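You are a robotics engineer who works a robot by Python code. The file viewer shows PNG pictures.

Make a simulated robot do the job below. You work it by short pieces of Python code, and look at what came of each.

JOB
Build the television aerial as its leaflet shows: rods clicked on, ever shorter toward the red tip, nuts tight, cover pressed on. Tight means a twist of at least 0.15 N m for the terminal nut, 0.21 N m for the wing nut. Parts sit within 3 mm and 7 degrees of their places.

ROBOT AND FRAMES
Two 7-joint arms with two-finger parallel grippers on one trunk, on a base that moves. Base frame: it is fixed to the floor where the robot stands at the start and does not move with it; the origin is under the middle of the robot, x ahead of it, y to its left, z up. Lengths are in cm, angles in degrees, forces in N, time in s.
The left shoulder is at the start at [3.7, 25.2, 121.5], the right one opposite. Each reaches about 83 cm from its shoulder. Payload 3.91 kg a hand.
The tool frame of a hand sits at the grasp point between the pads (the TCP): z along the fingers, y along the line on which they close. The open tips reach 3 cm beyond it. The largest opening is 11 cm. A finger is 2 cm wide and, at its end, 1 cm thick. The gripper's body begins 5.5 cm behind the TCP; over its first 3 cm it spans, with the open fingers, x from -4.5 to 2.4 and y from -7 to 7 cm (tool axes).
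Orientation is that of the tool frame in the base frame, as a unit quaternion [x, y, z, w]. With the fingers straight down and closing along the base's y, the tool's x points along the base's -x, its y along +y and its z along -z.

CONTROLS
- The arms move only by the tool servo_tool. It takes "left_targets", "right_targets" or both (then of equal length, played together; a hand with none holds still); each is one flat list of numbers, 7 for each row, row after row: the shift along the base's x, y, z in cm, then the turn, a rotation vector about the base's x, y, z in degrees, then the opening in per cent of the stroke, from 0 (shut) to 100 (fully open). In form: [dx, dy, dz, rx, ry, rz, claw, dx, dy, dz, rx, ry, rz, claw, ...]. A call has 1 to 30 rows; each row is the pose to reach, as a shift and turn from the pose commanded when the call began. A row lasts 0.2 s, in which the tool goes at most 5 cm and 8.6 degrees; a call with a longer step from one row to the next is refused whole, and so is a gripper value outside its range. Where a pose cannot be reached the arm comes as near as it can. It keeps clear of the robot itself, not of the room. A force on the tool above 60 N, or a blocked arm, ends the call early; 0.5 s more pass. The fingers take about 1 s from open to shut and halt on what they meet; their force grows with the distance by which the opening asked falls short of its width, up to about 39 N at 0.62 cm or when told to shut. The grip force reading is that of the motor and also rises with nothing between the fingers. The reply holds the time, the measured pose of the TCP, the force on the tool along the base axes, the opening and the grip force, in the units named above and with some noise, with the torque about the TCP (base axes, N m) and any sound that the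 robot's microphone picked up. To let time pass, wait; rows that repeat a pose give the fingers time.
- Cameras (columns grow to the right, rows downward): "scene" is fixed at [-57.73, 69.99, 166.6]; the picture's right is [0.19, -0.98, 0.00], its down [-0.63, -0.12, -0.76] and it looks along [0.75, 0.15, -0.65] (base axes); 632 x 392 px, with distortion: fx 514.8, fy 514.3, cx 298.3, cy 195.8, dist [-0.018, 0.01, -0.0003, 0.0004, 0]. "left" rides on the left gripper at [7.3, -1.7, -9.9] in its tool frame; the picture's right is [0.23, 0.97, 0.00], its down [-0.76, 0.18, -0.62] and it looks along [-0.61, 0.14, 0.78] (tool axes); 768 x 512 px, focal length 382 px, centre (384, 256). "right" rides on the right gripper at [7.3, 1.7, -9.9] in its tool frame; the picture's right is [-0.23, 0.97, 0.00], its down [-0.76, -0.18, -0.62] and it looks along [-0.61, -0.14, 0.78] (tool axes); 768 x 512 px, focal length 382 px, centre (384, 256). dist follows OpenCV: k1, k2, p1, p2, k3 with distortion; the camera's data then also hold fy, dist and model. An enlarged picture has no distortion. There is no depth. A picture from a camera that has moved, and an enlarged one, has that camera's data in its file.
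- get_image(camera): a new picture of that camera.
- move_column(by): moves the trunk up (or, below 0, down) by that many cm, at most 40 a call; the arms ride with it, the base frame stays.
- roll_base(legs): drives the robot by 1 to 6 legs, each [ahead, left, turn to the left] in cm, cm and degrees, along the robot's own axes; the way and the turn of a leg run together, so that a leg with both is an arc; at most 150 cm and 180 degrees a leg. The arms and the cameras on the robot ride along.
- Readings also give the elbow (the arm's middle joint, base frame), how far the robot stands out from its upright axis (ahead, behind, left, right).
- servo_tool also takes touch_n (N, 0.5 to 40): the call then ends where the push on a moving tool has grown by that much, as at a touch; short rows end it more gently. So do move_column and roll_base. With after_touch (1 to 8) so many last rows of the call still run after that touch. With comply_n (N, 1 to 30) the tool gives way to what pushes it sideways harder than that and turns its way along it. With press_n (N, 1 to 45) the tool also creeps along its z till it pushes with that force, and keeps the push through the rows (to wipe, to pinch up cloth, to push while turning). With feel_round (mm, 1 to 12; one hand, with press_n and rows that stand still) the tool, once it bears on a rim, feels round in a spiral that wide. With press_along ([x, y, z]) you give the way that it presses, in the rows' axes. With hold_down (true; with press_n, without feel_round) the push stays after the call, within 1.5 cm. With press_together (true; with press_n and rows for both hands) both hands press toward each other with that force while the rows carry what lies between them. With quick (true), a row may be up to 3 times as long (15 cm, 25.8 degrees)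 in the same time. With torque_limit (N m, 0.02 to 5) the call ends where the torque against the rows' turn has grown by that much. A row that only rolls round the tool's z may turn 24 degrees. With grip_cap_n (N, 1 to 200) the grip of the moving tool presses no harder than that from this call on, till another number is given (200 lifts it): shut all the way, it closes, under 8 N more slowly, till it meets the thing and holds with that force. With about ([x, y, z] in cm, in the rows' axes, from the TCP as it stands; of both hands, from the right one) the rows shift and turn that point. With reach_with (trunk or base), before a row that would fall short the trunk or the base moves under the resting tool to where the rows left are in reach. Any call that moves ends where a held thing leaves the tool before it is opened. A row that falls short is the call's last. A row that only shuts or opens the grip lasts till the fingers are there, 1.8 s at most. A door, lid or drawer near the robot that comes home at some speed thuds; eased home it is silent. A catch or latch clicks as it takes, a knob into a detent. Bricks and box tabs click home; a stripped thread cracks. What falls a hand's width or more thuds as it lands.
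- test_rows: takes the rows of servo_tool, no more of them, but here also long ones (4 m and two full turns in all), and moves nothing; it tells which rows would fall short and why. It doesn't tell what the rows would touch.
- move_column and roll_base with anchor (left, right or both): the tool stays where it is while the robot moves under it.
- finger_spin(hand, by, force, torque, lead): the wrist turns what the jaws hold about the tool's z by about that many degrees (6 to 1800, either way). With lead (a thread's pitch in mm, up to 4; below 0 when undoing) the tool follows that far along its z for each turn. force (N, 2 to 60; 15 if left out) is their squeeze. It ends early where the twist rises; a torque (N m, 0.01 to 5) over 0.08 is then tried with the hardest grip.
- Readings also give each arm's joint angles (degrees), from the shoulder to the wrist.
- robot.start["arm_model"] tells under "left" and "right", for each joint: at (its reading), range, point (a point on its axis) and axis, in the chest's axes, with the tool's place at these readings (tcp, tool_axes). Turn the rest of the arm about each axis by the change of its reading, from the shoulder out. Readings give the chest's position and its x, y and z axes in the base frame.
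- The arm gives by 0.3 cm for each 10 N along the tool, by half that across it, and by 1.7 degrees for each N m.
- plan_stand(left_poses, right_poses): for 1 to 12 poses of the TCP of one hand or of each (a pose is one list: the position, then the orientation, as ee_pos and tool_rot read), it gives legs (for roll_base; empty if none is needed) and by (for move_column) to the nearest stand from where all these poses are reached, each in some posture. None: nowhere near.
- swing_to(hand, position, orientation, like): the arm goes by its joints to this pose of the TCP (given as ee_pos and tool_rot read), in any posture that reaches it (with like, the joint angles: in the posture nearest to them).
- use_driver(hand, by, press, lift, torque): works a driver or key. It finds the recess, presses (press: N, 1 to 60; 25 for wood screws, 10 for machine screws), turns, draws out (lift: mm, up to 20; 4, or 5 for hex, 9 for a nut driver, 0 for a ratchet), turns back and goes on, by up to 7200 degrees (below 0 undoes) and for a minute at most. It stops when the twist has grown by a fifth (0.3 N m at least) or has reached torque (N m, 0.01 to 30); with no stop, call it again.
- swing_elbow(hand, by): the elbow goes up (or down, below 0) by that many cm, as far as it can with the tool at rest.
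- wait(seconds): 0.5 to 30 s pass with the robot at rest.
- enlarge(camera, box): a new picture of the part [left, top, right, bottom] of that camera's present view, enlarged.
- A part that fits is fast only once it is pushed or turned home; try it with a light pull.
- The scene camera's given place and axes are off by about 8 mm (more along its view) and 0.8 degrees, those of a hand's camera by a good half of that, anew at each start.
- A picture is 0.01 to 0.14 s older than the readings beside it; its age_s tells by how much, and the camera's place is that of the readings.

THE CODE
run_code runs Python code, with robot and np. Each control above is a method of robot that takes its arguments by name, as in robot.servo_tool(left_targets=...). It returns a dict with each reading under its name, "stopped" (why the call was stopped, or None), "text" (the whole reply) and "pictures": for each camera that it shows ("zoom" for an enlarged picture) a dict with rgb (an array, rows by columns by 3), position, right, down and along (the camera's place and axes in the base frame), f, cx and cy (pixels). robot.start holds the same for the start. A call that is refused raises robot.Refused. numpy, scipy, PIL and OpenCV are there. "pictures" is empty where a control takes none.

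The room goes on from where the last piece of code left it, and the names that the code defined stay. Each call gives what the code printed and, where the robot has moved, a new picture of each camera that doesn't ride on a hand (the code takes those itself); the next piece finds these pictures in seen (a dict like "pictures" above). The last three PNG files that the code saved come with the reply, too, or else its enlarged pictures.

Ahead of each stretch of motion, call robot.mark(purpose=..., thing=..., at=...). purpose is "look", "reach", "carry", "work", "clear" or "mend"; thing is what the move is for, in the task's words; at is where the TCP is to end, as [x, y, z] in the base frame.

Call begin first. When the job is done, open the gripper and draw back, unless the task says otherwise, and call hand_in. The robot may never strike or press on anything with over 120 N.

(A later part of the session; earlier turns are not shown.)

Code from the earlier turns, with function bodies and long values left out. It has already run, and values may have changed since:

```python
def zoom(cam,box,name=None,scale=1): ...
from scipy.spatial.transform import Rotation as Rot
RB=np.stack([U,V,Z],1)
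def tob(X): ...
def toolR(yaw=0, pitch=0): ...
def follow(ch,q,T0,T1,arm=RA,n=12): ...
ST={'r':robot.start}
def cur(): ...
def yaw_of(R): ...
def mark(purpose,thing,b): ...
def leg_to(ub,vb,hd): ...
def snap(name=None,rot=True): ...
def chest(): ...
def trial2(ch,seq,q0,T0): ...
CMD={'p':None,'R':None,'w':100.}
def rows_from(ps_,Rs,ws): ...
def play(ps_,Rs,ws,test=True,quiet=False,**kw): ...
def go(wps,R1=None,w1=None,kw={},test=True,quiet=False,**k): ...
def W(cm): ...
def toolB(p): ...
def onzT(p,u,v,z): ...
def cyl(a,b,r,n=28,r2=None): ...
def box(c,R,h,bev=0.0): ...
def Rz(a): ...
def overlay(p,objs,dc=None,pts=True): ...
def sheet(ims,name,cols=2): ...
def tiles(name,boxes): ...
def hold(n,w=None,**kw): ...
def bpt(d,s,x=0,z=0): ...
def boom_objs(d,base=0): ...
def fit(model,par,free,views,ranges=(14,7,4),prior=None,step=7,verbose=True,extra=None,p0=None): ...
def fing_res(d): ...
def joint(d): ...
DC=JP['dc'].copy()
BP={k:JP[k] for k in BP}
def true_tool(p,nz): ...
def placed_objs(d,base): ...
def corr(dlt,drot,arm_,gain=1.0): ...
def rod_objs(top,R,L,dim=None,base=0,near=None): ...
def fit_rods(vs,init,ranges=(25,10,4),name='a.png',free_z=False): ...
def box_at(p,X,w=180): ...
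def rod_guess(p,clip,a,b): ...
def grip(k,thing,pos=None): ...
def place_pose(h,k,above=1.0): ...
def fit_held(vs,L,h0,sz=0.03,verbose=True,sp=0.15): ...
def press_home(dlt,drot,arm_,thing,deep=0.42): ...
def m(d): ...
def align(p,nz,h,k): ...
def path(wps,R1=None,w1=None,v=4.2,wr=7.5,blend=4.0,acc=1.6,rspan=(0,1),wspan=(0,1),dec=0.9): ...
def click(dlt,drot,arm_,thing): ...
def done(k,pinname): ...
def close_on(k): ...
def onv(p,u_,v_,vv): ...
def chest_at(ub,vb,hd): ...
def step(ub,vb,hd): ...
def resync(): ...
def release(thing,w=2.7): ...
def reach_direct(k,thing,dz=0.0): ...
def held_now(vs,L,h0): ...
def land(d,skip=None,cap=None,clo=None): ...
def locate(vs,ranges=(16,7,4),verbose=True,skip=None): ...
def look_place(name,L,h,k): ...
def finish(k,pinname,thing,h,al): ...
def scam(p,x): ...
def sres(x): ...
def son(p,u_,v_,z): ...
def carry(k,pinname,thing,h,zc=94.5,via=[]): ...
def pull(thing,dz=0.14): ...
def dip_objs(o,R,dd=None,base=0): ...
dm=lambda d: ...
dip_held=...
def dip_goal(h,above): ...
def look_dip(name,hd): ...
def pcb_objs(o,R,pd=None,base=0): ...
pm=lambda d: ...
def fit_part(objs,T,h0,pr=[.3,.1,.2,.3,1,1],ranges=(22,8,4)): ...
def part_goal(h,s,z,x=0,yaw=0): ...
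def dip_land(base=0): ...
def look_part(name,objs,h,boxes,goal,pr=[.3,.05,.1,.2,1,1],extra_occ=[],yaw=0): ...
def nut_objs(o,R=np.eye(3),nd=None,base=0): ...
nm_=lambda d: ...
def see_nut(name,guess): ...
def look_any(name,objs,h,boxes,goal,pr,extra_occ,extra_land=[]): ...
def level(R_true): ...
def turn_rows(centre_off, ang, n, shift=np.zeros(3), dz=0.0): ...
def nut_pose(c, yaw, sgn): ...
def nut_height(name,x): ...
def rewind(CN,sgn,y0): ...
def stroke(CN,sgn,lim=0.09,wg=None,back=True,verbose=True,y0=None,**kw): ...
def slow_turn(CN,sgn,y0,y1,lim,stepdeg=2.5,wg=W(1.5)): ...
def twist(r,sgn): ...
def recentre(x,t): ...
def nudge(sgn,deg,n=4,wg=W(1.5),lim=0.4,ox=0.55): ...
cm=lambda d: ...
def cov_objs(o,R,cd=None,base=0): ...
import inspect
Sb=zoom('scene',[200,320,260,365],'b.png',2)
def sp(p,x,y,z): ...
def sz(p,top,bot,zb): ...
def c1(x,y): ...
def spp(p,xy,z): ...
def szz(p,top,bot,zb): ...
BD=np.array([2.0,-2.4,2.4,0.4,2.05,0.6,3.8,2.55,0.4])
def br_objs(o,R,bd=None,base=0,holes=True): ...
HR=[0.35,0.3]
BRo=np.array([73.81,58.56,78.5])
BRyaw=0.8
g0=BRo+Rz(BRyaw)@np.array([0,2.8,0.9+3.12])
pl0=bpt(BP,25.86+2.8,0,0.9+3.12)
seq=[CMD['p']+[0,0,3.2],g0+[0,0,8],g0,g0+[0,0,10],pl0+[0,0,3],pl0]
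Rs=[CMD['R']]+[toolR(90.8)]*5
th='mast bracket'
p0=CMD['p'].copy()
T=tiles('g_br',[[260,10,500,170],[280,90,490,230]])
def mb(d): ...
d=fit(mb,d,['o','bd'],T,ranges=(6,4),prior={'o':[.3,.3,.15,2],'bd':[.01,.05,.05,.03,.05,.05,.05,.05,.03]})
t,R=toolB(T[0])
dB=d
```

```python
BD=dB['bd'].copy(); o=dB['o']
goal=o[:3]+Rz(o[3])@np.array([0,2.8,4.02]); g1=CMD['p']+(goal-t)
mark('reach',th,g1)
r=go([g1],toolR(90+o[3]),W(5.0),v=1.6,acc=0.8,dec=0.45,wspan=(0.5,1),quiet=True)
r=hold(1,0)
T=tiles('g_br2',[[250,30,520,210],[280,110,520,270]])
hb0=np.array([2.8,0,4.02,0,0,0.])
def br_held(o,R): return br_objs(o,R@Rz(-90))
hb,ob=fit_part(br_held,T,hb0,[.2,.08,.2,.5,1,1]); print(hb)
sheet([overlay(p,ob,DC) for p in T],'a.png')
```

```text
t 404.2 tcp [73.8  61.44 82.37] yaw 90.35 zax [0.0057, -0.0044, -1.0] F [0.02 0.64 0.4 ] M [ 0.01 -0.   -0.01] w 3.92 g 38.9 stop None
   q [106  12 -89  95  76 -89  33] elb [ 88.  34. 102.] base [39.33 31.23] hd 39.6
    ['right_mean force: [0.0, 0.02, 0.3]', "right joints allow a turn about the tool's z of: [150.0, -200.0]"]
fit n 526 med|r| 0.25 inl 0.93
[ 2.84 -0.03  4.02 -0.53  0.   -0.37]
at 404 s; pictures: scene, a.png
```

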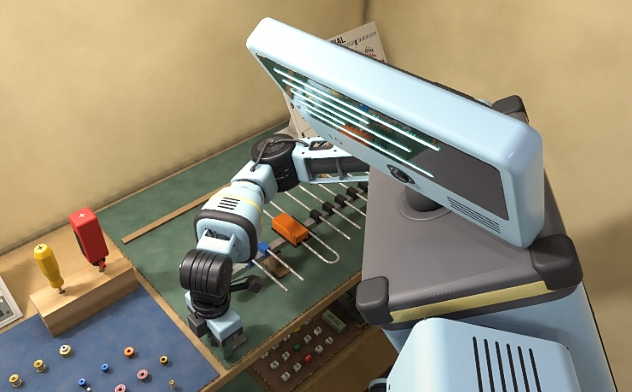

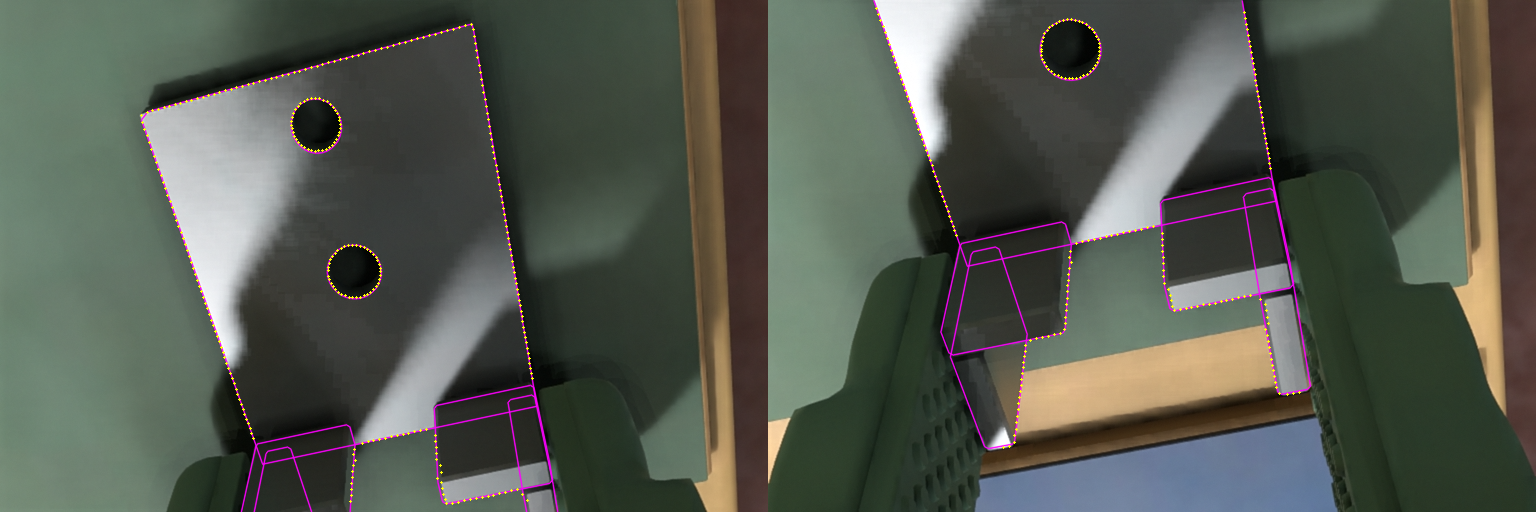

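```python
yb=BP['o'][3]
Rg=Rz(yb)@Rz(90)@np.diag([-1,1,-1.])  # tool R for a square hold
fin=bpt(BP,25.86,0,0)-Rg@hb[:3]
print('fin',fin)
mark('carry',th,fin)
p0=CMD['p'].copy()
r=go([np.array([p0[0]+0.5,p0[1],91.6]),fin+[-1.0,4.6,2.2],fin+[0,3.3,1.9]],Rg,0,blend=4.0)
PB2=snap('a.png')
```

```text
fin [83.37 55.35 89.22]
t 406.2 tcp [83.3  58.74 91.11] yaw 90.35 zax [0.0032, -0.0032, -1.0] F [ 0.6  0.7 -0.8] M [-0.02  0.01  0.02] w 3.92 g 38.5 stop None
   q [113  22 -82  94  84 -96  21] elb [ 91.  29. 107.] base [39.33 31.23] hd 39.6
    ["right joints allow a turn about the tool's z of: [150.0, -190.0]"]
at 406 s; pictures: scene, a.png
```

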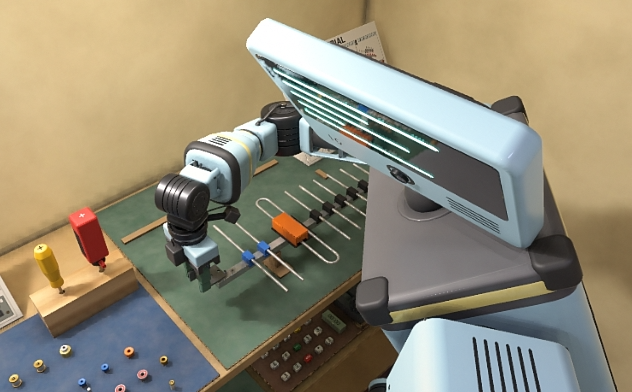

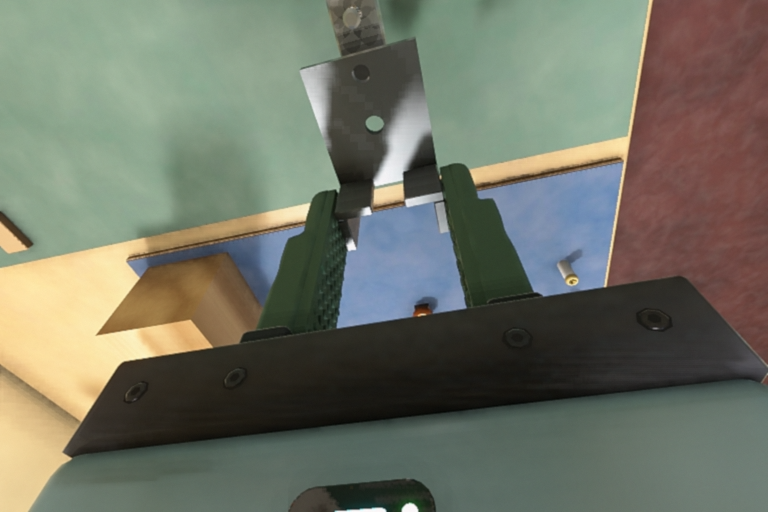

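```python
T=tiles('bra',[[250,30,520,210],[280,110,520,270],[295,0,415,80]])
hb2,ob=fit_part(br_held,T[:2],hb,[.1,.05,.1,.5,1,1]); print(hb2)
L_=[o_ for o_ in land(BP)]
print([o_.get('name') for o_ in L_[:20]])
p=T[2]
sheet([overlay(p,[o_ for o_ in L_ if o_.get('name') in('stud','loc')]+L_[:1]+ob,DC,pts=False),np.asarray(p['rgb']).astype(np.uint8),overlay(T[0],ob,DC),overlay(T[1],ob,DC)],'a.png')
print([toolB(q)[0] for q in T],cur()[0],CMD['p'])
Sx=zoom('scene',[190,250,250,295],'b.png',2)
```

```text
fit n 523 med|r| 0.32 inl 0.93
[ 2.83 -0.03  4.05 -0.54 -0.   -0.41]
[None, None, None, None, None, None, 'b1', 'b2', 'p1', 'p2', 'p3', 'p4', 'p5', 'p6', 'p7', 'p8', 'p9', 'p10', 't-1', 't1']
[array([83.28, 58.69, 91.21]), array([83.28, 58.69, 91.21]), array([83.28, 58.69, 91.21])] [83.3  58.74 91.11] [83.37 58.65 91.12]
at 406 s; pictures: a.png, b.png
```

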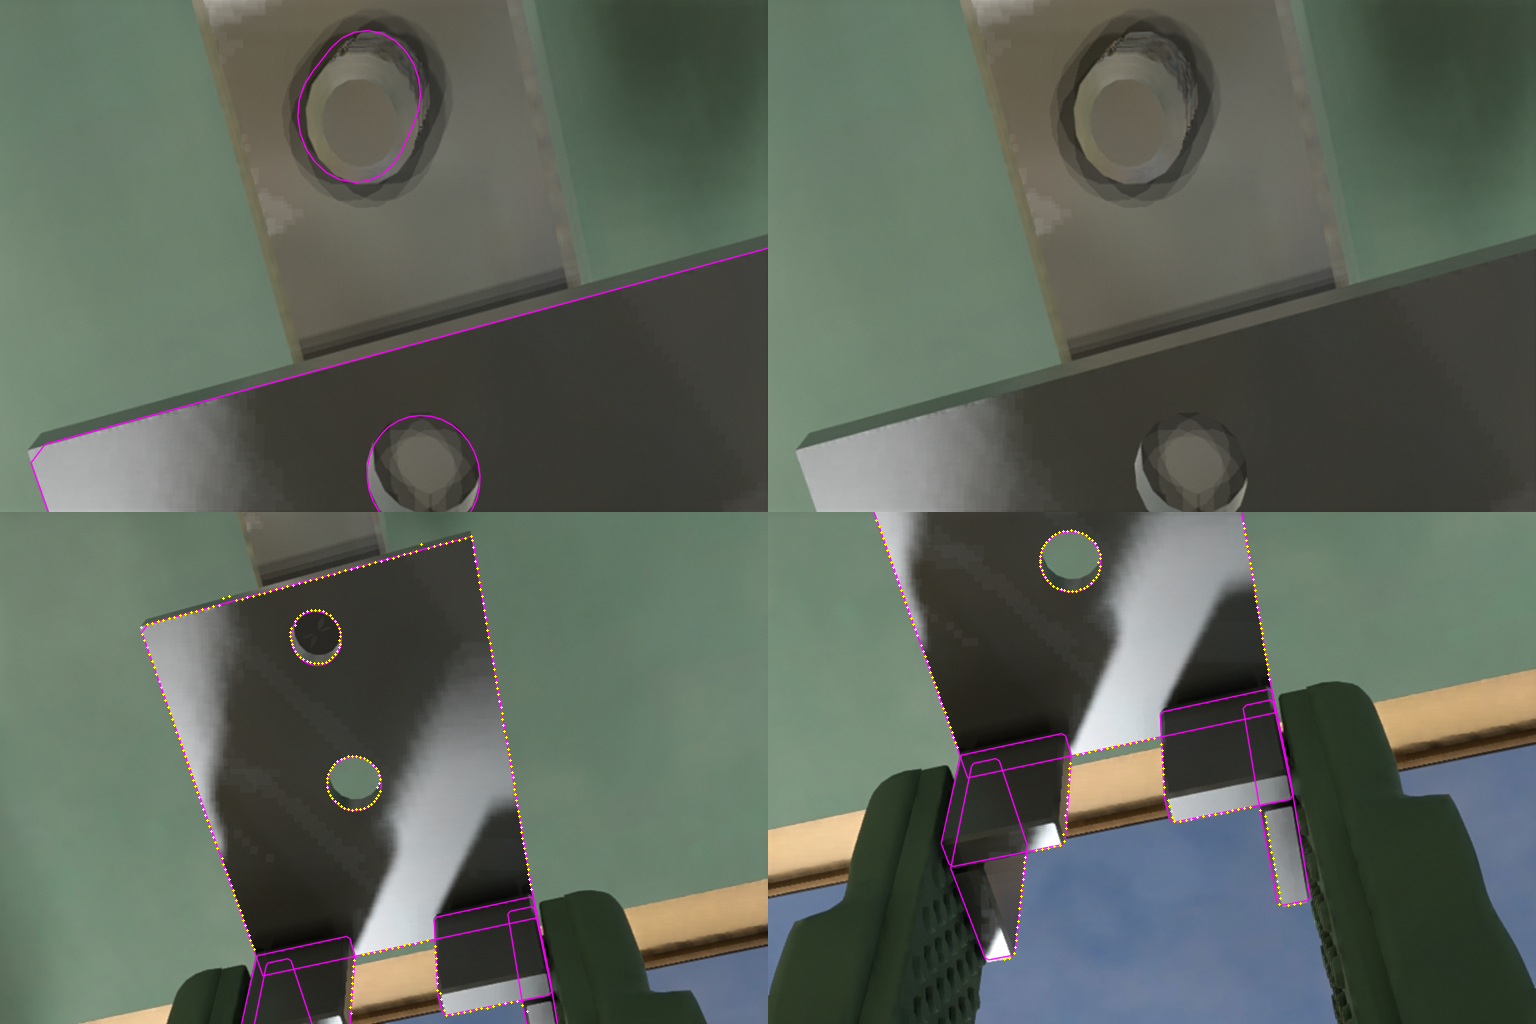

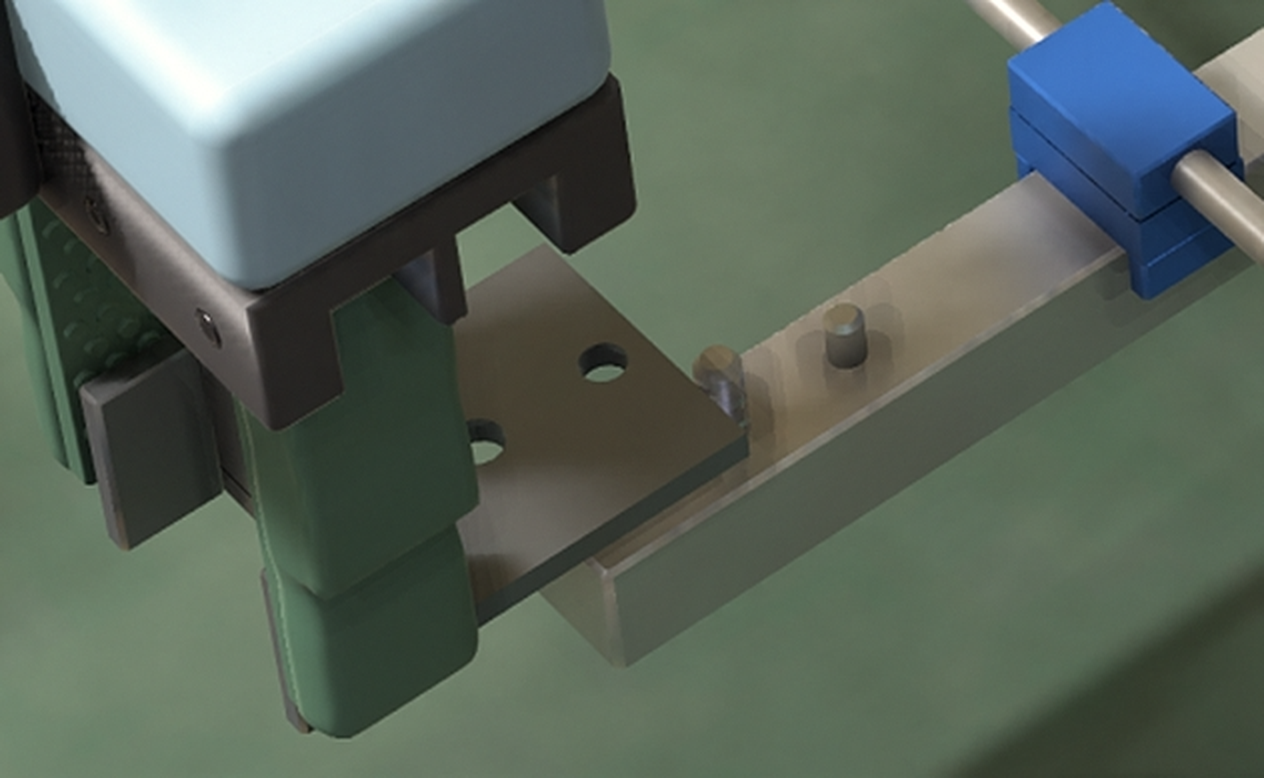

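```python
p=T[2]
st=onzT(p,360,123,86.45); print('stud top',st,'model',bpt(BP,25.86,0,1.25))
eL=[onzT(p,193,0,85.14),onzT(p,293,360,85.14)]; eR=[onzT(p,527,0,85.14),onzT(p,581,284,85.14)]
print(eL,eR,'yaw',[np.degrees(np.arctan2(-(e[1]-e[0])[0],(e[1]-e[0])[1])) for e in (eL,eR)])
o_,R_=dip_held(p,hb2); R_=R_@Rz(-90)
print('bracket',o_,Rot.from_matrix(R_).as_rotvec(degrees=True),'holes',o_+R_@[0,0,0.0],o_+R_@[0,-1.8,0])
print('small hole top by pixel',onzT(p,423,473,o_[2]+0.41))
print('scene: small',sp(Sx,603,362,87.5),'stud',sp(Sx,717,358,86.45),'pin',sp(Sx,844,316,85.85),'corner',sp(Sx,748,432,87.5),sp(Sx,546,243,87.5))
```

```text
stud top [83.38 52.53 86.45] model [83.43 52.51 86.45]
[array([84.28, 51.87, 85.14]), array([84.26, 53.75, 85.14])] [array([82.45, 52.29, 85.14]), array([82.46, 53.74, 85.14])] yaw [np.float64(0.490476806103312), np.float64(-0.6258732498802086)]
bracket [83.35 55.85 87.17] [-0.16  0.39  0.84] holes [83.35 55.85 87.17] [83.37 54.05 87.18]
small hole top by pixel [83.37 54.03 87.58]
scene: small [83.42 53.95 87.5 ] stud [83.41 52.45 86.45] pin [83.42 50.65 85.85] corner [81.43 53.31 87.5 ] [85.4  53.39 87.5 ]
at 406 s; pictures: none, as the robot has not moved
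```

```python
arm_b=o_-toolB(p)[0]
Rn=Rot.from_rotvec([0.1,-0.25,-0.2],degrees=True).as_matrix()
seatB=CMD['p']+np.array([0.02,-3.31,85.2-o_[2]+0.05])+arm_b-Rn@arm_b
print(seatB)
mark('carry',th,seatB)
r=go([seatB+[0,0.4,1.9],seatB+[0,0,1.65]],Rn@CMD['R'],0,v=1.6,acc=0.8,dec=0.4,blend=0.8,quiet=True)
zs=[1.45,1.25,1.05,0.8,0.55,0.3,0.1,-0.05,-0.2]
r=play([seatB+[0,0,z] for z in zs],[CMD['R']]*len(zs),[0]*len(zs),test=False,touch_n=3.5)
T=tiles('brb',[[250,30,520,210],[280,110,520,270]])
Sx=zoom('scene',[190,250,250,295],'b.png',2)
sheet([np.asarray(q['rgb']).astype(np.uint8) for q in T],'a.png')
```

```text
[83.38 55.33 89.2 ]
t 409.5 tcp [83.38 55.38 89.2 ] yaw 90.14 zax [0.0057, -0.0044, -1.0] F [-0.66 -0.12  3.  ] M [-0.12  0.01 -0.05] w 3.92 g 38.5 stop None
   q [111  28 -83 102  83 -95  23] elb [ 92.  26. 106.] base [39.33 31.23] hd 39.6
    ["right joints allow a turn about the tool's z of: [150.0, -190.0]"]
at 410 s; pictures: scene, b.png, a.png
```

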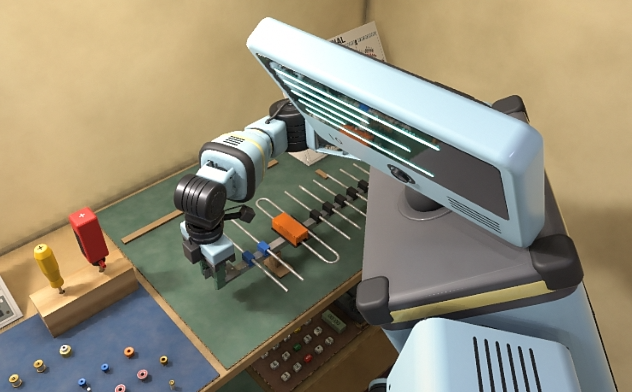

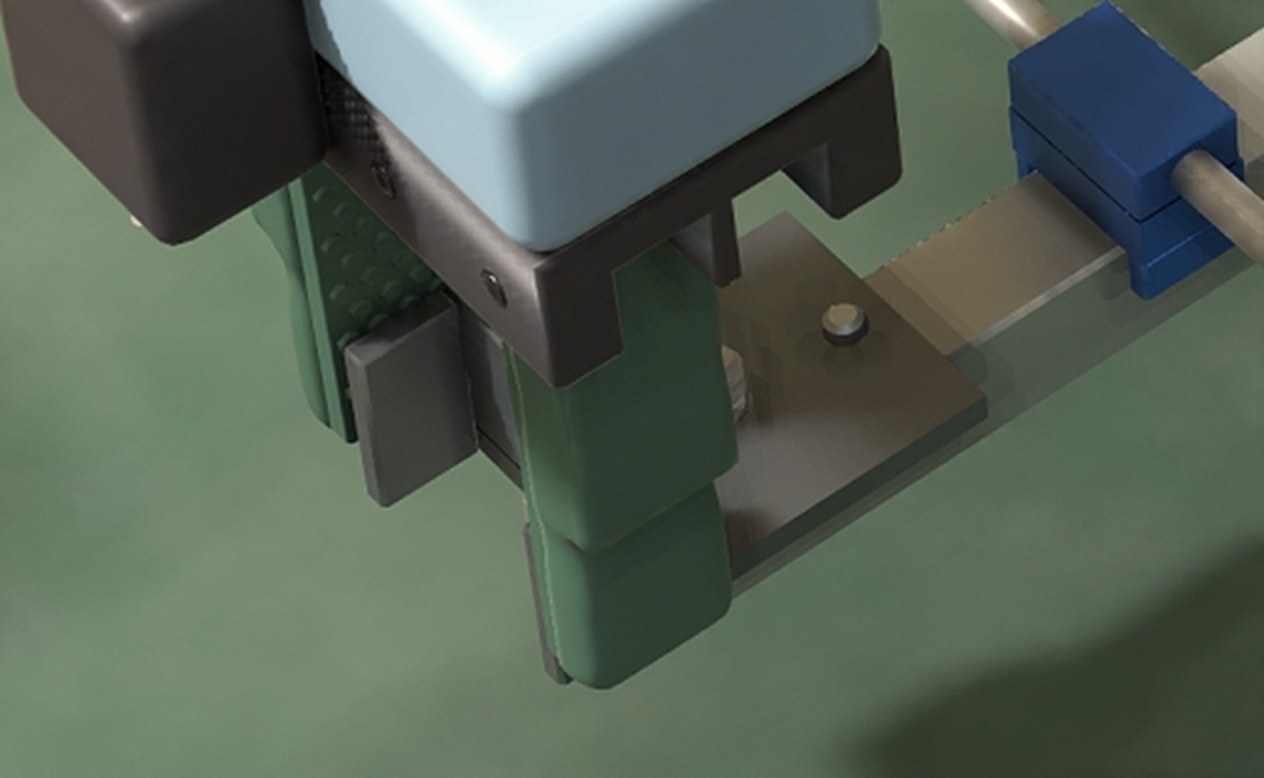

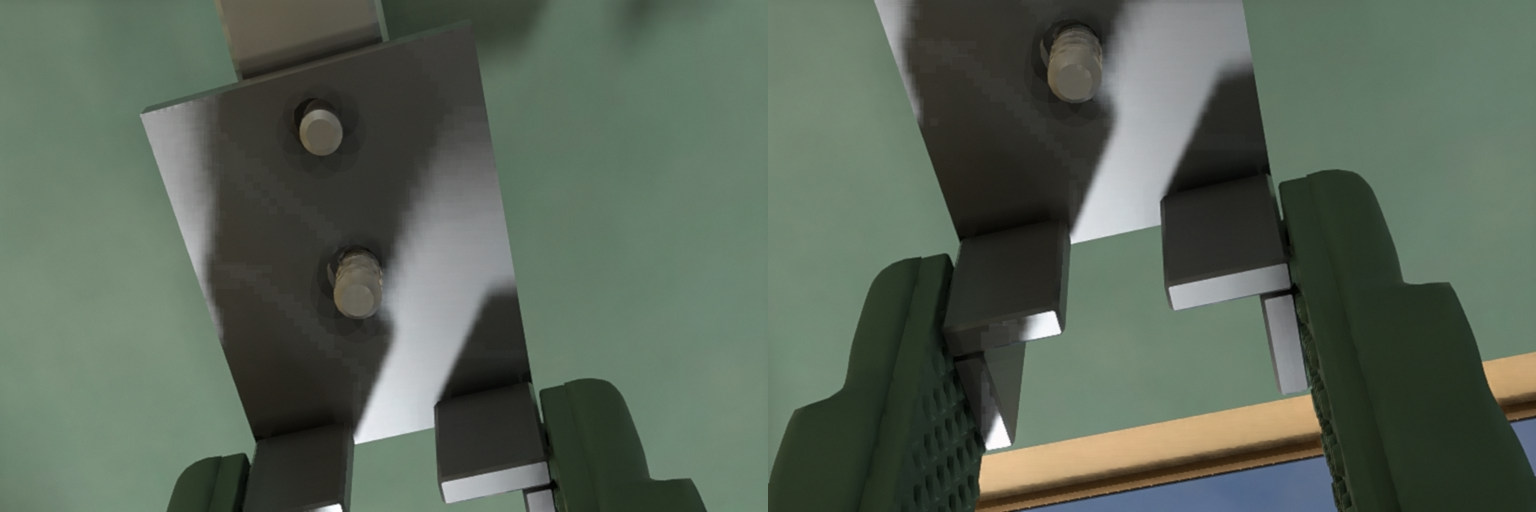

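```python
WN=np.array([76.02,-15.3,78.5]); GZ=1.15+3.12
gW=WN+[0,0,GZ]; stud=bpt(BP,25.86,0,0.41)
q0=np.array(ST['r']['right_joint angles']); T0=np.r_[CMD['p'],90]
for yw in (-3,177):
    seq=[CMD['p']+[0,0,5],np.array([80,20,95.]),gW+[0,0,11],gW,gW+[0,0,12],np.array([80,20,96.]),stud+[0,0,7.5],stud+[0,0,4.3]]
    yaws=[90,(90+yw)/2,yw,yw,yw,(yw+180)/2,180,180]
    print(yw,robot.test_rows(right_targets=rows_from(seq[:4],[toolR(y) for y in yaws[:4]],[20]*4))['text'])
    trial2(chest(),[tuple(np.round(np.r_[s,y],1).tolist()) for s,y in zip(seq,yaws)],q0,T0)
print([ (j.get('range')) for j in robot.start['arm_model']['right']['joints']] if 'joints' in robot.start['arm_model']['right'] else robot.start['arm_model']['right'])
```

```text
-3 right hand would fall short: row 2, 3, 4 (row 2: joint 4 at its end (1 is at the shoulder); short by 11.7 cm and 16.0 degrees; another posture of the arm reaches the last pose; with reach_with the robot looks for a place from which the rows are in reach)
(83.4, 55.3, 94.0, 90.0) [118  28 -85 102  90 -95  24] 0.0 0.0 [ 93.  26. 110.]
(80.0, 20.0, 95.0, 43.5) [ 167   96 -126  141  102 -102   45] 11.7 11.7 [ 83.  -9. 109.]
(76.0, -15.3, 93.8, -3.0) [ 130  144  -84  113   88 -112   11] 14.8 14.8 [ 56. -16. 106.]
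(76.0, -15.3, 82.8, -3.0) [  66  142 -114  122  116  -23   -5] 0.0 16.5 [ 63. -11. 130.]
(76.0, -15.3, 94.8, -3.0) [  43  144 -103  116  161  -30  -41] 10.7 10.7 [ 70.  -4. 135.]
(80.0, 20.0, 96.0, 88.5) [ 167   95 -124  141  105 -103    0] 11.4 20.6 [ 83.  -9. 109.]
(83.4, 52.5, 93.1, 180.0) [117  33 -85 108  90 -94 -65] 0.0 10.7 [ 94.  23. 110.]
(83.4, 52.5, 89.9, 180.0) [114  33 -86 108  86 -92 -65] 0.0 0.0 [ 94.  23. 108.]
177 right hand would fall short: row 2, 3, 4 (row 2: joint 4 at its end (1 is at the shoulder); short by 11.8 cm and 15.0 degrees; another posture of the arm reaches the last pose; with reach_with the robot looks for a place from which the rows are in reach)
(83.4, 55.3, 94.0, 90.0) [118  28 -85 102  90 -95  24] 0.0 0.0 [ 93.  26. 110.]
(80.0, 20.0, 95.0, 133.5) [ 167   96 -126  141  102 -102  -45] 11.7 11.7 [ 83.  -9. 109.]
(76.0, -15.3, 93.8, 177.0) [ 130  144  -84  113   88 -112 -169] 14.8 14.8 [ 56. -16. 106.]
(76.0, -15.3, 82.8, 177.0) [  74  144 -114  124   98  -30 -169] 3.0 16.7 [ 61. -12. 128.]
(76.0, -15.3, 94.8, 177.0) [  57  144 -108  127  105  -21 -169] 16.5 16.5 [ 65.  -8. 133.]
(80.0, 20.0, 96.0, 178.5) [ 167   95 -123  141  105 -103  -89] 11.4 16.8 [ 83.  -9. 109.]
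(83.4, 52.5, 93.1, 180.0) [117  33 -85 108  90 -94 -65] 0.0 10.7 [ 94.  23. 110.]
(83.4, 52.5, 89.9, 180.0) [114  33 -86 108  86 -92 -65] 0.0 0.0 [ 94.  23. 108.]
{'at': [164.23, -0.36, -127.87, 104.0, -30.34, 57.83, -115.43], 'range': [[-66.0, 170.0], [-23.0, 147.0], [-147.0, 147.0], [2.0, 144.0], [-164.0, 164.0], [-115.0, 115.0], [-172.0, 172.0]], 'point': [[2.0, -18.2, 0.0], [2.0, -25.2, 0.0], [4.71, -25.14, 9.61], [12.81, -22.62, 31.51], [19.01, -14.52, 30.26], [29.58, 1.45, 21.92], [31.22, 1.45, 16.67]], 'axis': [[0.0, -1.0, 0.0], [0.9624, 0.0, -0.2718], [0.2718, 0.0063, 0.9623], [-0.7608, 0.6138, 0.2109], [0.5061, 0.7645, -0.3993], [-0.8618, 0.4302, -0.2688], [0.2979, 0.0005, -0.9546]], 'slides': [False, False, False, False, False, False, False], 'tcp': [35.24, 1.46, 3.78], 'tool_axes': [[-0.9546, 0.0009, -0.2979], [0.0008, 1.0, 0.0008], [0.2979, 0.0005, -0.9546]]}
at 410 s; pictures: scene
```

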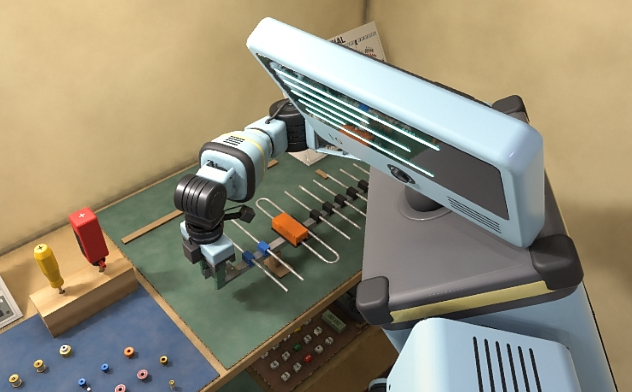

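```python
def evalstand(ub,vb,hd,yw=-3,verbose=False):
    ch=chest_at(ub,vb,hd); sh=ch[0]+ch[1]@np.array([2,-25.2,0])
    b=ST['r']['robot x, y, heading']; b0=tob([b[0],b[1],0]); dh=hd-(b[2]-53.03)
    pS=np.array([ub,vb,0])+Rz(dh)@(CMD['p']+[0,0,5]-b0)
    mid=np.array([sh[0]+33,sh[1]+2,94.5]); m2=np.array([sh[0]+28,(sh[1]-15.3)/2-3,94.5])
    seq=[np.r_[pS,90+dh],np.r_[mid,(90+yw)/2],np.r_[m2,yw],np.r_[gW+[0,0,8],yw],np.r_[gW,yw],np.r_[gW+[0,0,9],yw],np.r_[m2,yw+20],np.r_[mid,(yw+260)/2],np.r_[stud+[0,0,8],260],np.r_[stud+[0,0,4.3],260]]
    q=q0.copy(); Tp=np.r_[pS-[0,0,5],90+dh]; out=[]
    for T_ in seq:
        q,e,w,el=follow(ch,q,Tp,T_,n=8); Tp=T_; out.append((q.copy(),w,el))
        if verbose: print(np.round(T_,1),np.round(q).astype(int),'%.1f'%w,np.round(el))
    return sh,max(o[1] for o in out),max(o[0][1] for o in out),max(o[0][3] for o in out),max(abs(o[0][5]) for o in out),np.round(out[4][2])
for st_ in [(39.33,31.23,39.6),(39.33,31.23,32),(39.33,31.23,25),(39.33,31.23,18),(37,31,30),(39,26,30),(39,22,39.6),(36,31.23,39.6)]:
    print(st_,evalstand(*st_))
print(evalstand(39.33,31.23,39.6,verbose=True))
print([l for l in ST['r']['text'].split('\n') if l.startswith(('stands','left_ee','left_elbow','trunk'))])
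```

```text
(39.33, 31.23, 39.6) (array([ 60.94,  16.58, 110.62]), np.float64(16.213695003724574), np.float64(144.0), np.float64(128.72210002445792), np.float64(112.0), array([ 64., -11., 130.]))
(39.33, 31.23, 32) (array([ 58.81,  13.85, 110.62]), np.float64(11.936691055155428), np.float64(144.0), np.float64(128.72388604430753), np.float64(96.1298601212862), array([ 62., -14., 129.]))
(39.33, 31.23, 25) (array([ 56.55,  11.61, 110.62]), np.float64(0.006067056972840688), np.float64(141.98451656109577), np.float64(129.92419181784666), np.float64(104.05806455185194), array([ 56., -18., 125.]))
(39.33, 31.23, 18) (array([ 54.03,   9.65, 110.62]), np.float64(0.004482840240754021), np.float64(131.61335995647204), np.float64(130.92221262666448), np.float64(105.36203336649116), array([ 54., -21., 123.]))
(37, 31, 30) (array([ 55.87,  12.95, 110.62]), np.float64(0.006559485148137436), np.float64(144.0), np.float64(129.20678841847862), np.float64(99.24943280096197), array([ 56., -17., 125.]))
(39, 26, 30) (array([ 57.87,   7.95, 110.62]), np.float64(1.7445491919698295), np.float64(144.0), np.float64(136.10552331181975), np.float64(99.44272358739556), array([ 60., -21., 127.]))
(39, 22, 39.6) (array([ 60.61,   7.35, 110.62]), np.float64(10.141548740694725), np.float64(144.0), np.float64(140.99410892951252), np.float64(105.61061224212847), array([ 77., -12., 132.]))
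(36, 31.23, 39.6) (array([ 57.61,  16.58, 110.62]), np.float64(11.117395853387503), np.float64(144.0), np.float64(128.7221617563109), np.float64(112.0), array([ 60., -12., 128.]))
[83.4 55.3 94.  90. ] [118  28 -85 102  90 -95  24] 0.0 [ 93.  26. 110.]
[93.9 18.6 94.5 43.5] [ 96  97 -63 129  95 -91  28] 0.0 [ 82. -10. 113.]
[88.9 -2.4 94.5 -3. ] [ 86 138 -75 127 105 -69  33] 0.0 [ 62. -14. 124.]
[ 76.  -15.3  90.8  -3. ] [ 134  144  -89  113   84 -112   11] 16.2 [ 56. -16. 104.]
[ 76.  -15.3  82.8  -3. ] [  66  142 -114  122  117  -22   -5] 3.7 [ 64. -11. 130.]
[ 76.  -15.3  91.8  -3. ] [  44  144 -105  120  161  -24  -42] 6.5 [ 70.  -5. 135.]
[88.9 -2.4 94.5 17. ] [ 99 136 -78 127 100 -79  15] 15.4 [ 62. -16. 119.]
[ 93.9  18.6  94.5 128.5] [ 70 101 -40 129  97 -86 -57] 0.0 [ 81.  -9. 115.]
[ 83.4  52.5  93.6 260. ] [ 115   33  -82  108   89  -97 -145] 0.0 [ 94.  24. 109.]
[ 83.4  52.5  89.9 260. ] [ 115   33  -87  108   86  -92 -145] 0.0 [ 94.  23. 108.]
(array([ 60.94,  16.58, 110.62]), np.float64(16.213695003724574), np.float64(144.0), np.float64(128.72210002445792), np.float64(112.0), array([ 64., -11., 130.]))
['left_ee_pos: [-48.75, 84.47, 100.93]', 'left_elbow: [-60.46, 57.5, 110.46]', 'trunk travel left (down, up): [-37.0, 14.4]', 'stands out: [55.1, 30.1, 65.2, 44.5]']
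at 410 s; pictures: none, as the robot has not moved
```

```python
r_=ST['r']; b=r_['robot x, y, heading']; b0=tob([b[0],b[1],0])
for st_ in [(38,31,22),(38,31,18),(37,31,20),(36,31,20),(38,31,14),(38,28,18)]:
    dh=st_[2]-(b[2]-53.03); f=lambda X:np.array([st_[0],st_[1],0])+Rz(dh)@(tob(X)-b0)
    print(st_,evalstand(*st_),'\n    L hand',f(r_['left_ee_pos']).round(0),'L elbow',f(r_['left_elbow']).round(0))
print('now L',tob(r_['left_ee_pos']),tob(r_['left_elbow']),(RB.T@Rot.from_quat(r_['left_tool_rot']).as_matrix()).round(2))
print(evalstand(37,31,20,verbose=True))
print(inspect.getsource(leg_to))
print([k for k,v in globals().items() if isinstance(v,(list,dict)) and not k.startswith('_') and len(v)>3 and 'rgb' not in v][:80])
```

```text
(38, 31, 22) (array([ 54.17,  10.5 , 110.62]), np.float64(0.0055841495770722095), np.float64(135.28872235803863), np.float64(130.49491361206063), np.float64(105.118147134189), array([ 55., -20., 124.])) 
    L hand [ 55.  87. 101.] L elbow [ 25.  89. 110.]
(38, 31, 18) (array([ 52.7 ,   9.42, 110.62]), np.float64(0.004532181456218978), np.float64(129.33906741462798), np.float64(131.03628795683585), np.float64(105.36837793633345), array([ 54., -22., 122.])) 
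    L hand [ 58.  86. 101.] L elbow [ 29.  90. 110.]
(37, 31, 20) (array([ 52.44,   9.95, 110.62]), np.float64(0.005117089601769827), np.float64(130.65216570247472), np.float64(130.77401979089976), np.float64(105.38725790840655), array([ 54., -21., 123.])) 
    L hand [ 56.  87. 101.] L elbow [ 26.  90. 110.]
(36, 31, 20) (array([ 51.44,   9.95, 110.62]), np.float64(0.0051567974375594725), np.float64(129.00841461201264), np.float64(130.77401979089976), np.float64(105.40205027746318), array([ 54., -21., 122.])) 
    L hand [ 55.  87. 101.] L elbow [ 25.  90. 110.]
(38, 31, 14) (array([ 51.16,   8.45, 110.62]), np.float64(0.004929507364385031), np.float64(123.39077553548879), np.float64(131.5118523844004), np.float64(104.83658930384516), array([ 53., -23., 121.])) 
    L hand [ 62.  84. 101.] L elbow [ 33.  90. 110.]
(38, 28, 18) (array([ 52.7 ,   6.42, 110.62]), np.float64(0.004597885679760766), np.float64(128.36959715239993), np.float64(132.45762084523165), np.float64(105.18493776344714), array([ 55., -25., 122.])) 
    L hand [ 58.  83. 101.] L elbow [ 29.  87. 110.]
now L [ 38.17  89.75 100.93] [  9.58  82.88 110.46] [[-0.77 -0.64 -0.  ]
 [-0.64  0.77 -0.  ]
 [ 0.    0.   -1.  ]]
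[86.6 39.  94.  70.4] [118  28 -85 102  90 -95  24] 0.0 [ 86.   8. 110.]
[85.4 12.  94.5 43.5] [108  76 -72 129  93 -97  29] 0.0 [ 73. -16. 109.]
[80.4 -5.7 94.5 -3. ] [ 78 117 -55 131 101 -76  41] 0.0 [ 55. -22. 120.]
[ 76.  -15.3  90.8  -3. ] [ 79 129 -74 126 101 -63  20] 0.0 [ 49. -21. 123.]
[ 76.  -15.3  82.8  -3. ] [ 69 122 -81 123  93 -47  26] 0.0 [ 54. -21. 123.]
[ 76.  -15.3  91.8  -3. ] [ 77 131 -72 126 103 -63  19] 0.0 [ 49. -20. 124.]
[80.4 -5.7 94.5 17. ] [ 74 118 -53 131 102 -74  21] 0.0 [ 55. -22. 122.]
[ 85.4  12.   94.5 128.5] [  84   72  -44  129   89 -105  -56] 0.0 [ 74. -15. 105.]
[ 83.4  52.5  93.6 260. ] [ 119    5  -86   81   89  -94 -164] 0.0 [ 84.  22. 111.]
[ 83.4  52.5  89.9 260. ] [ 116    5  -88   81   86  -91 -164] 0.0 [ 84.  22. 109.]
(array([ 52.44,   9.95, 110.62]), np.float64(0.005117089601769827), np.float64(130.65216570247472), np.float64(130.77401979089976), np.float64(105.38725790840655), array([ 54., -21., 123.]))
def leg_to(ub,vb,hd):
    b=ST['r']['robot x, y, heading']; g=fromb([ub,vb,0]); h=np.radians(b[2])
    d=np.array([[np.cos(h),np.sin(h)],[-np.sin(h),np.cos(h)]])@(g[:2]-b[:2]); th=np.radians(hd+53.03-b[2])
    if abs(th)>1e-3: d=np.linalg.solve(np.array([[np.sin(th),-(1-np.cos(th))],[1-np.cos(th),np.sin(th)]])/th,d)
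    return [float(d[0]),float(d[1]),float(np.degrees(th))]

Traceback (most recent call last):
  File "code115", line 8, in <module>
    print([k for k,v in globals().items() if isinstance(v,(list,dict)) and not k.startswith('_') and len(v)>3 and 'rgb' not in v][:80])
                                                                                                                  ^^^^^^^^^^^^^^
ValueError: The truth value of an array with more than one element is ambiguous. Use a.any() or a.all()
at 410 s; pictures: none, as the robot has not moved
```

```python
release(th,4.9)
r=go([CMD['p']+[0,0,5.6]],None,W(4.9),v=2.5,quiet=True)
PB3=snap()
Tb=tiles('brc',[[270,10,510,170],[290,60,500,200]])
th='wing nut'
mark('reach',th,gW)
r=step(37.3,31,21)
resync()
Sx=zoom('scene',[200,250,260,295],'b.png',2)
```

```text
t 412.9 tcp [86.77 40.06 94.62] yaw 71.94 zax [0.0102, -0.0003, -0.9999] F [-0.62  0.66  0.7 ] M [ 0.    0.01 -0.03] w 4.92 g 0.1 stop None
   q [ 115   28  -79  102   87 -100   23] elb [ 87.   9. 109.] base [37.12 31.31] hd 21.4
cmd [86.49 40.44 94.6 ] yaw 72.23
sync [86.78 39.99 94.85] [86.77 40.06 94.62] 71.95
at 413 s; pictures: scene, b.png
```

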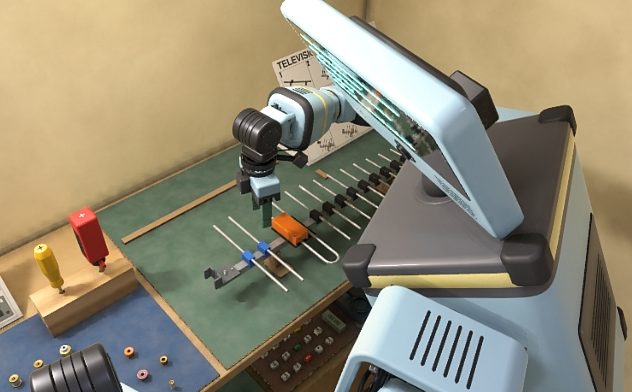

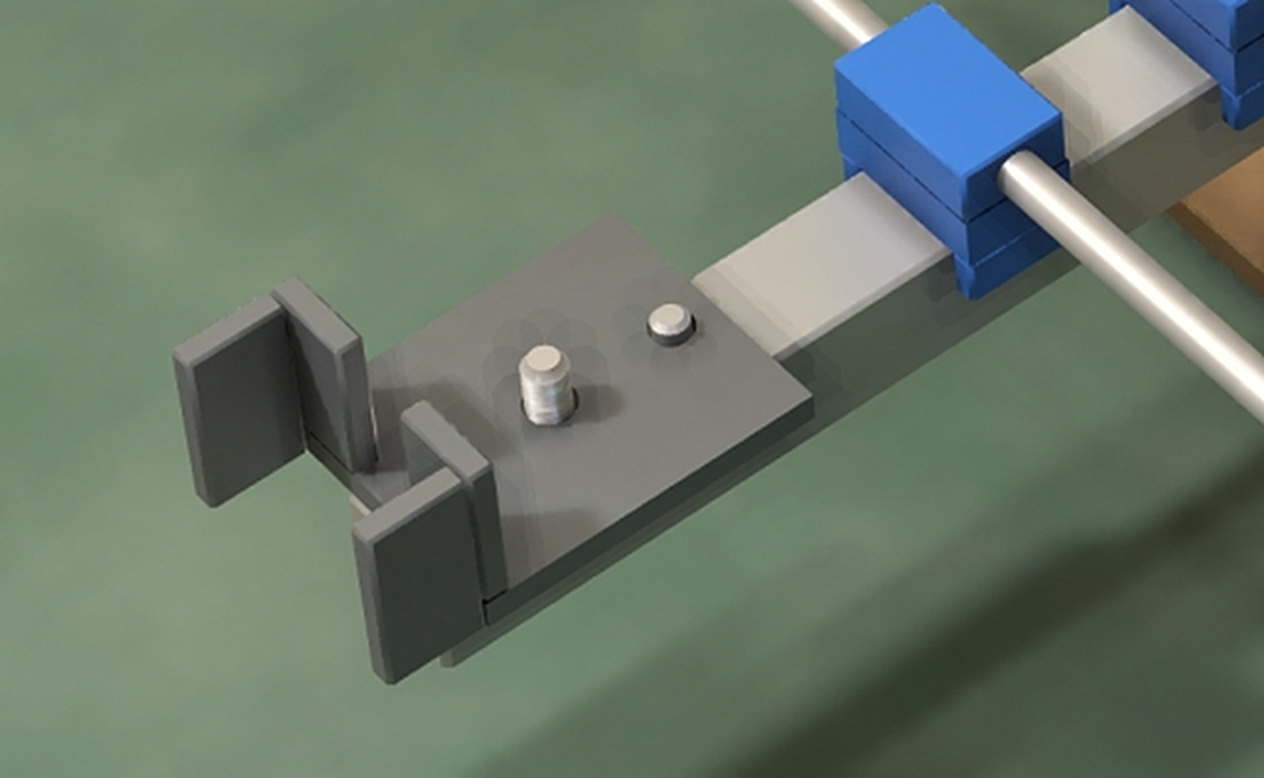

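```python
mark('reach',th,gW)
r=go([np.array([86,12,94]),np.array([79.5,-9.5,93.5]),gW+[0,0,8],gW+[0,0,2.6]],toolR(-3),W(2.0),blend=5.0,rspan=(0,0.8),wspan=(0.1,0.6))
PW=snap('a.png')
```

```text
t 416.9 tcp [ 76.08 -15.29  85.17] yaw -2.98 zax [0.0009, 0.0018, -1.0] F [ 0.8 -0.4  0.3] M [ 0.03 -0.    0.02] w 2.03 g 0.0 stop None
   q [107 126 -97 125  86 -72  23] elb [ 48. -22. 114.] base [37.12 31.31] hd 21.3
    ["right joints allow a turn about the tool's z of: [150.0, -190.0]"]
at 417 s; pictures: scene, a.png
```

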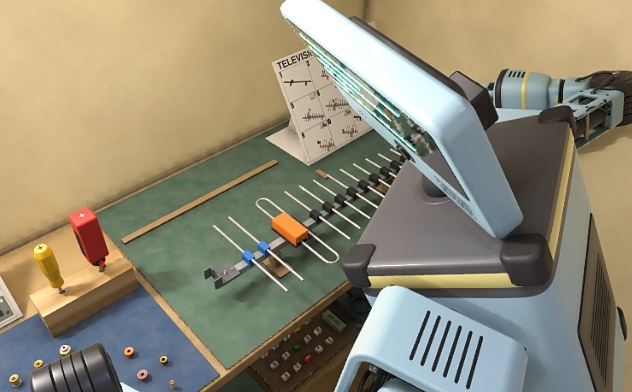

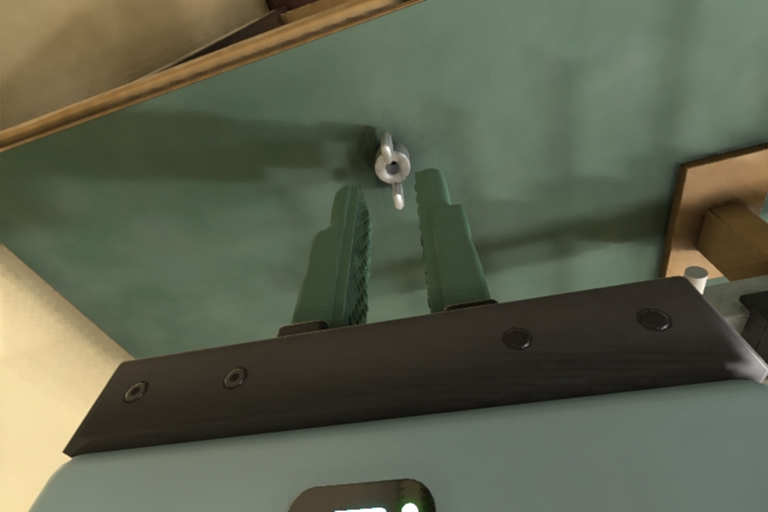

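```python
T=tiles('g_wn',[[325,120,460,210],[310,115,480,228]])
WD=np.array([0.8,1.0,0.75,1.55,0.2,0.5,2.1,0.3])
def wn_objs(o,R,wd=None,base=0):
    r_,h_,x0,x1,tw,z0,z1,rh=WD if wd is None else wd
    out=[dict(V=np.vstack([cyl(o,o+R@np.array([0,0,h_-0.06]),r_,36),cyl(o+R@np.array([0,0,h_-0.03]),o+R@np.array([0,0,h_]),r_-0.06,36)]),step=5,occ=[base+1,base+2],name='hub')]
    for s in(-1,1): out.append(dict(V=box(o+R@np.array([s*(x0+x1)/2,0,(z0+z1)/2]),R,[(x1-x0)/2,tw,(z1-z0)/2],0.08),step=4,occ=[base],name='wing'))
    return out
def mw(d): return wn_objs(d['o'][:3],Rz(d['o'][3]),d['wd'])
d=fit(mw,{'o':np.r_[WN,-3],'wd':WD},['o'],T,ranges=(25,10,5),prior={'o':[.4,.4,.1,4]})
print(d['o'])
d=fit(mw,d,['o','wd'],T,ranges=(6,4),prior={'o':[.3,.3,.05,3],'wd':[.05,.05,.1,.1,.05,.1,.1,.01]})
print(d)
t,R=toolB(T[0]); print(t,yaw_of(R),CMD['p'])
sheet([overlay(T[0],mw(d),DC),np.asarray(T[0]['rgb']).astype(np.uint8)],'a.png')
dW=d
```

```text
fit n 415 med|r| 0.49 inl 0.92
[ 75.99 -15.2   78.68  -3.36]
fit n 412 med|r| 0.13 inl 0.97
{'o': array([ 75.97, -15.2 ,  78.68,  -3.21]), 'wd': array([0.8 , 1.05, 0.76, 1.52, 0.2 , 0.47, 2.11, 0.3 ])}
[ 76.09 -15.28  85.26] -3.0130335882720596 [ 76.02 -15.3   85.37]
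at 417 s; pictures: a.png
```

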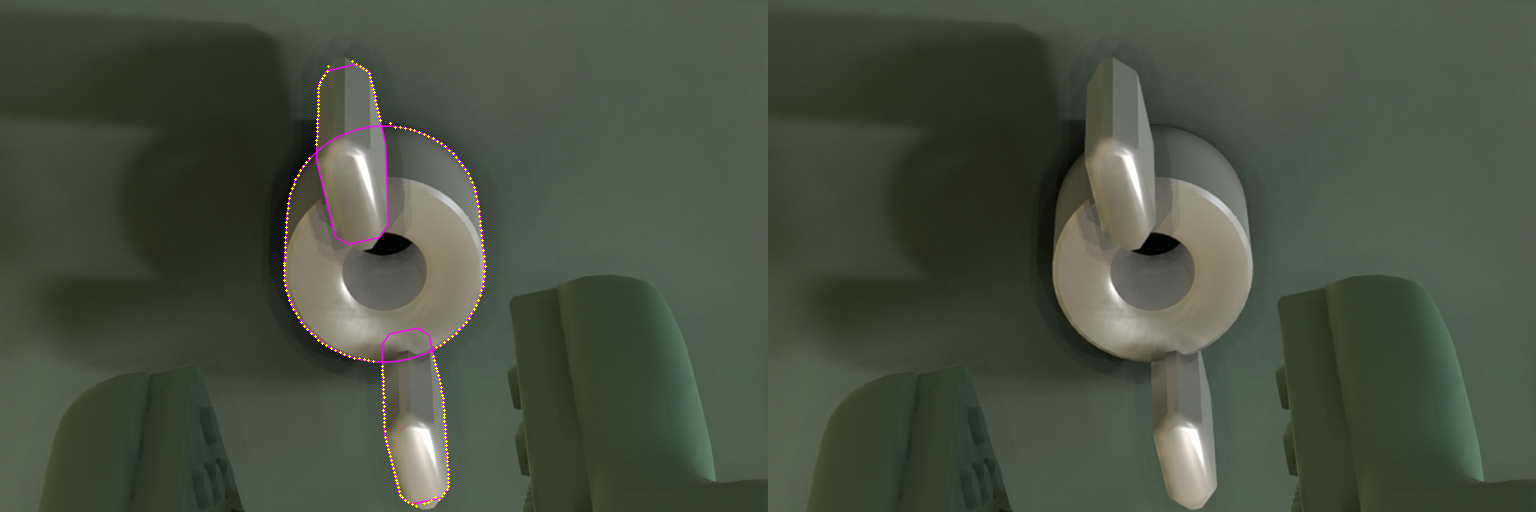

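```python
WD=np.array([0.8,1.03,0.73,1.56,0.2,0.48,2.12,0.3])
g1=CMD['p']+np.array([-0.07,0.07,-2.27])
mark('reach',th,g1)
r=go([g1],toolR(-3.2),W(1.3),v=1.3,acc=0.7,dec=0.4,wspan=(0.1,0.9))
T=tiles('g_wn2',[[325,140,460,230],[310,130,480,243]])
hw0=np.array([0,0,4.37,0,0,0.])
hw1,ob=fit_part(wn_objs,T,hw0,[.2,.2,.15,.3,.3,2]); print(hw1)
sheet([overlay(T[0],ob,DC),np.asarray(T[0]['rgb']).astype(np.uint8)],'a.png')
```

```text
t 418.0 tcp [ 75.98 -15.32  82.96] yaw -2.98 zax [0.0027, 0.0008, -1.0] F [ 0.28 -1.04  0.4 ] M [-0.02 -0.01  0.02] w 1.3 g 0.1 stop None
   q [ 106  125 -101  124   84  -68   24] elb [ 48. -23. 114.] base [37.12 31.31] hd 21.3
    ["right joints allow a turn about the tool's z of: [150.0, -190.0]"]
fit n 229 med|r| 0.38 inl 0.88
[0.07 0.02 4.32 0.28 0.36 0.23]
at 418 s; pictures: scene, a.png
```

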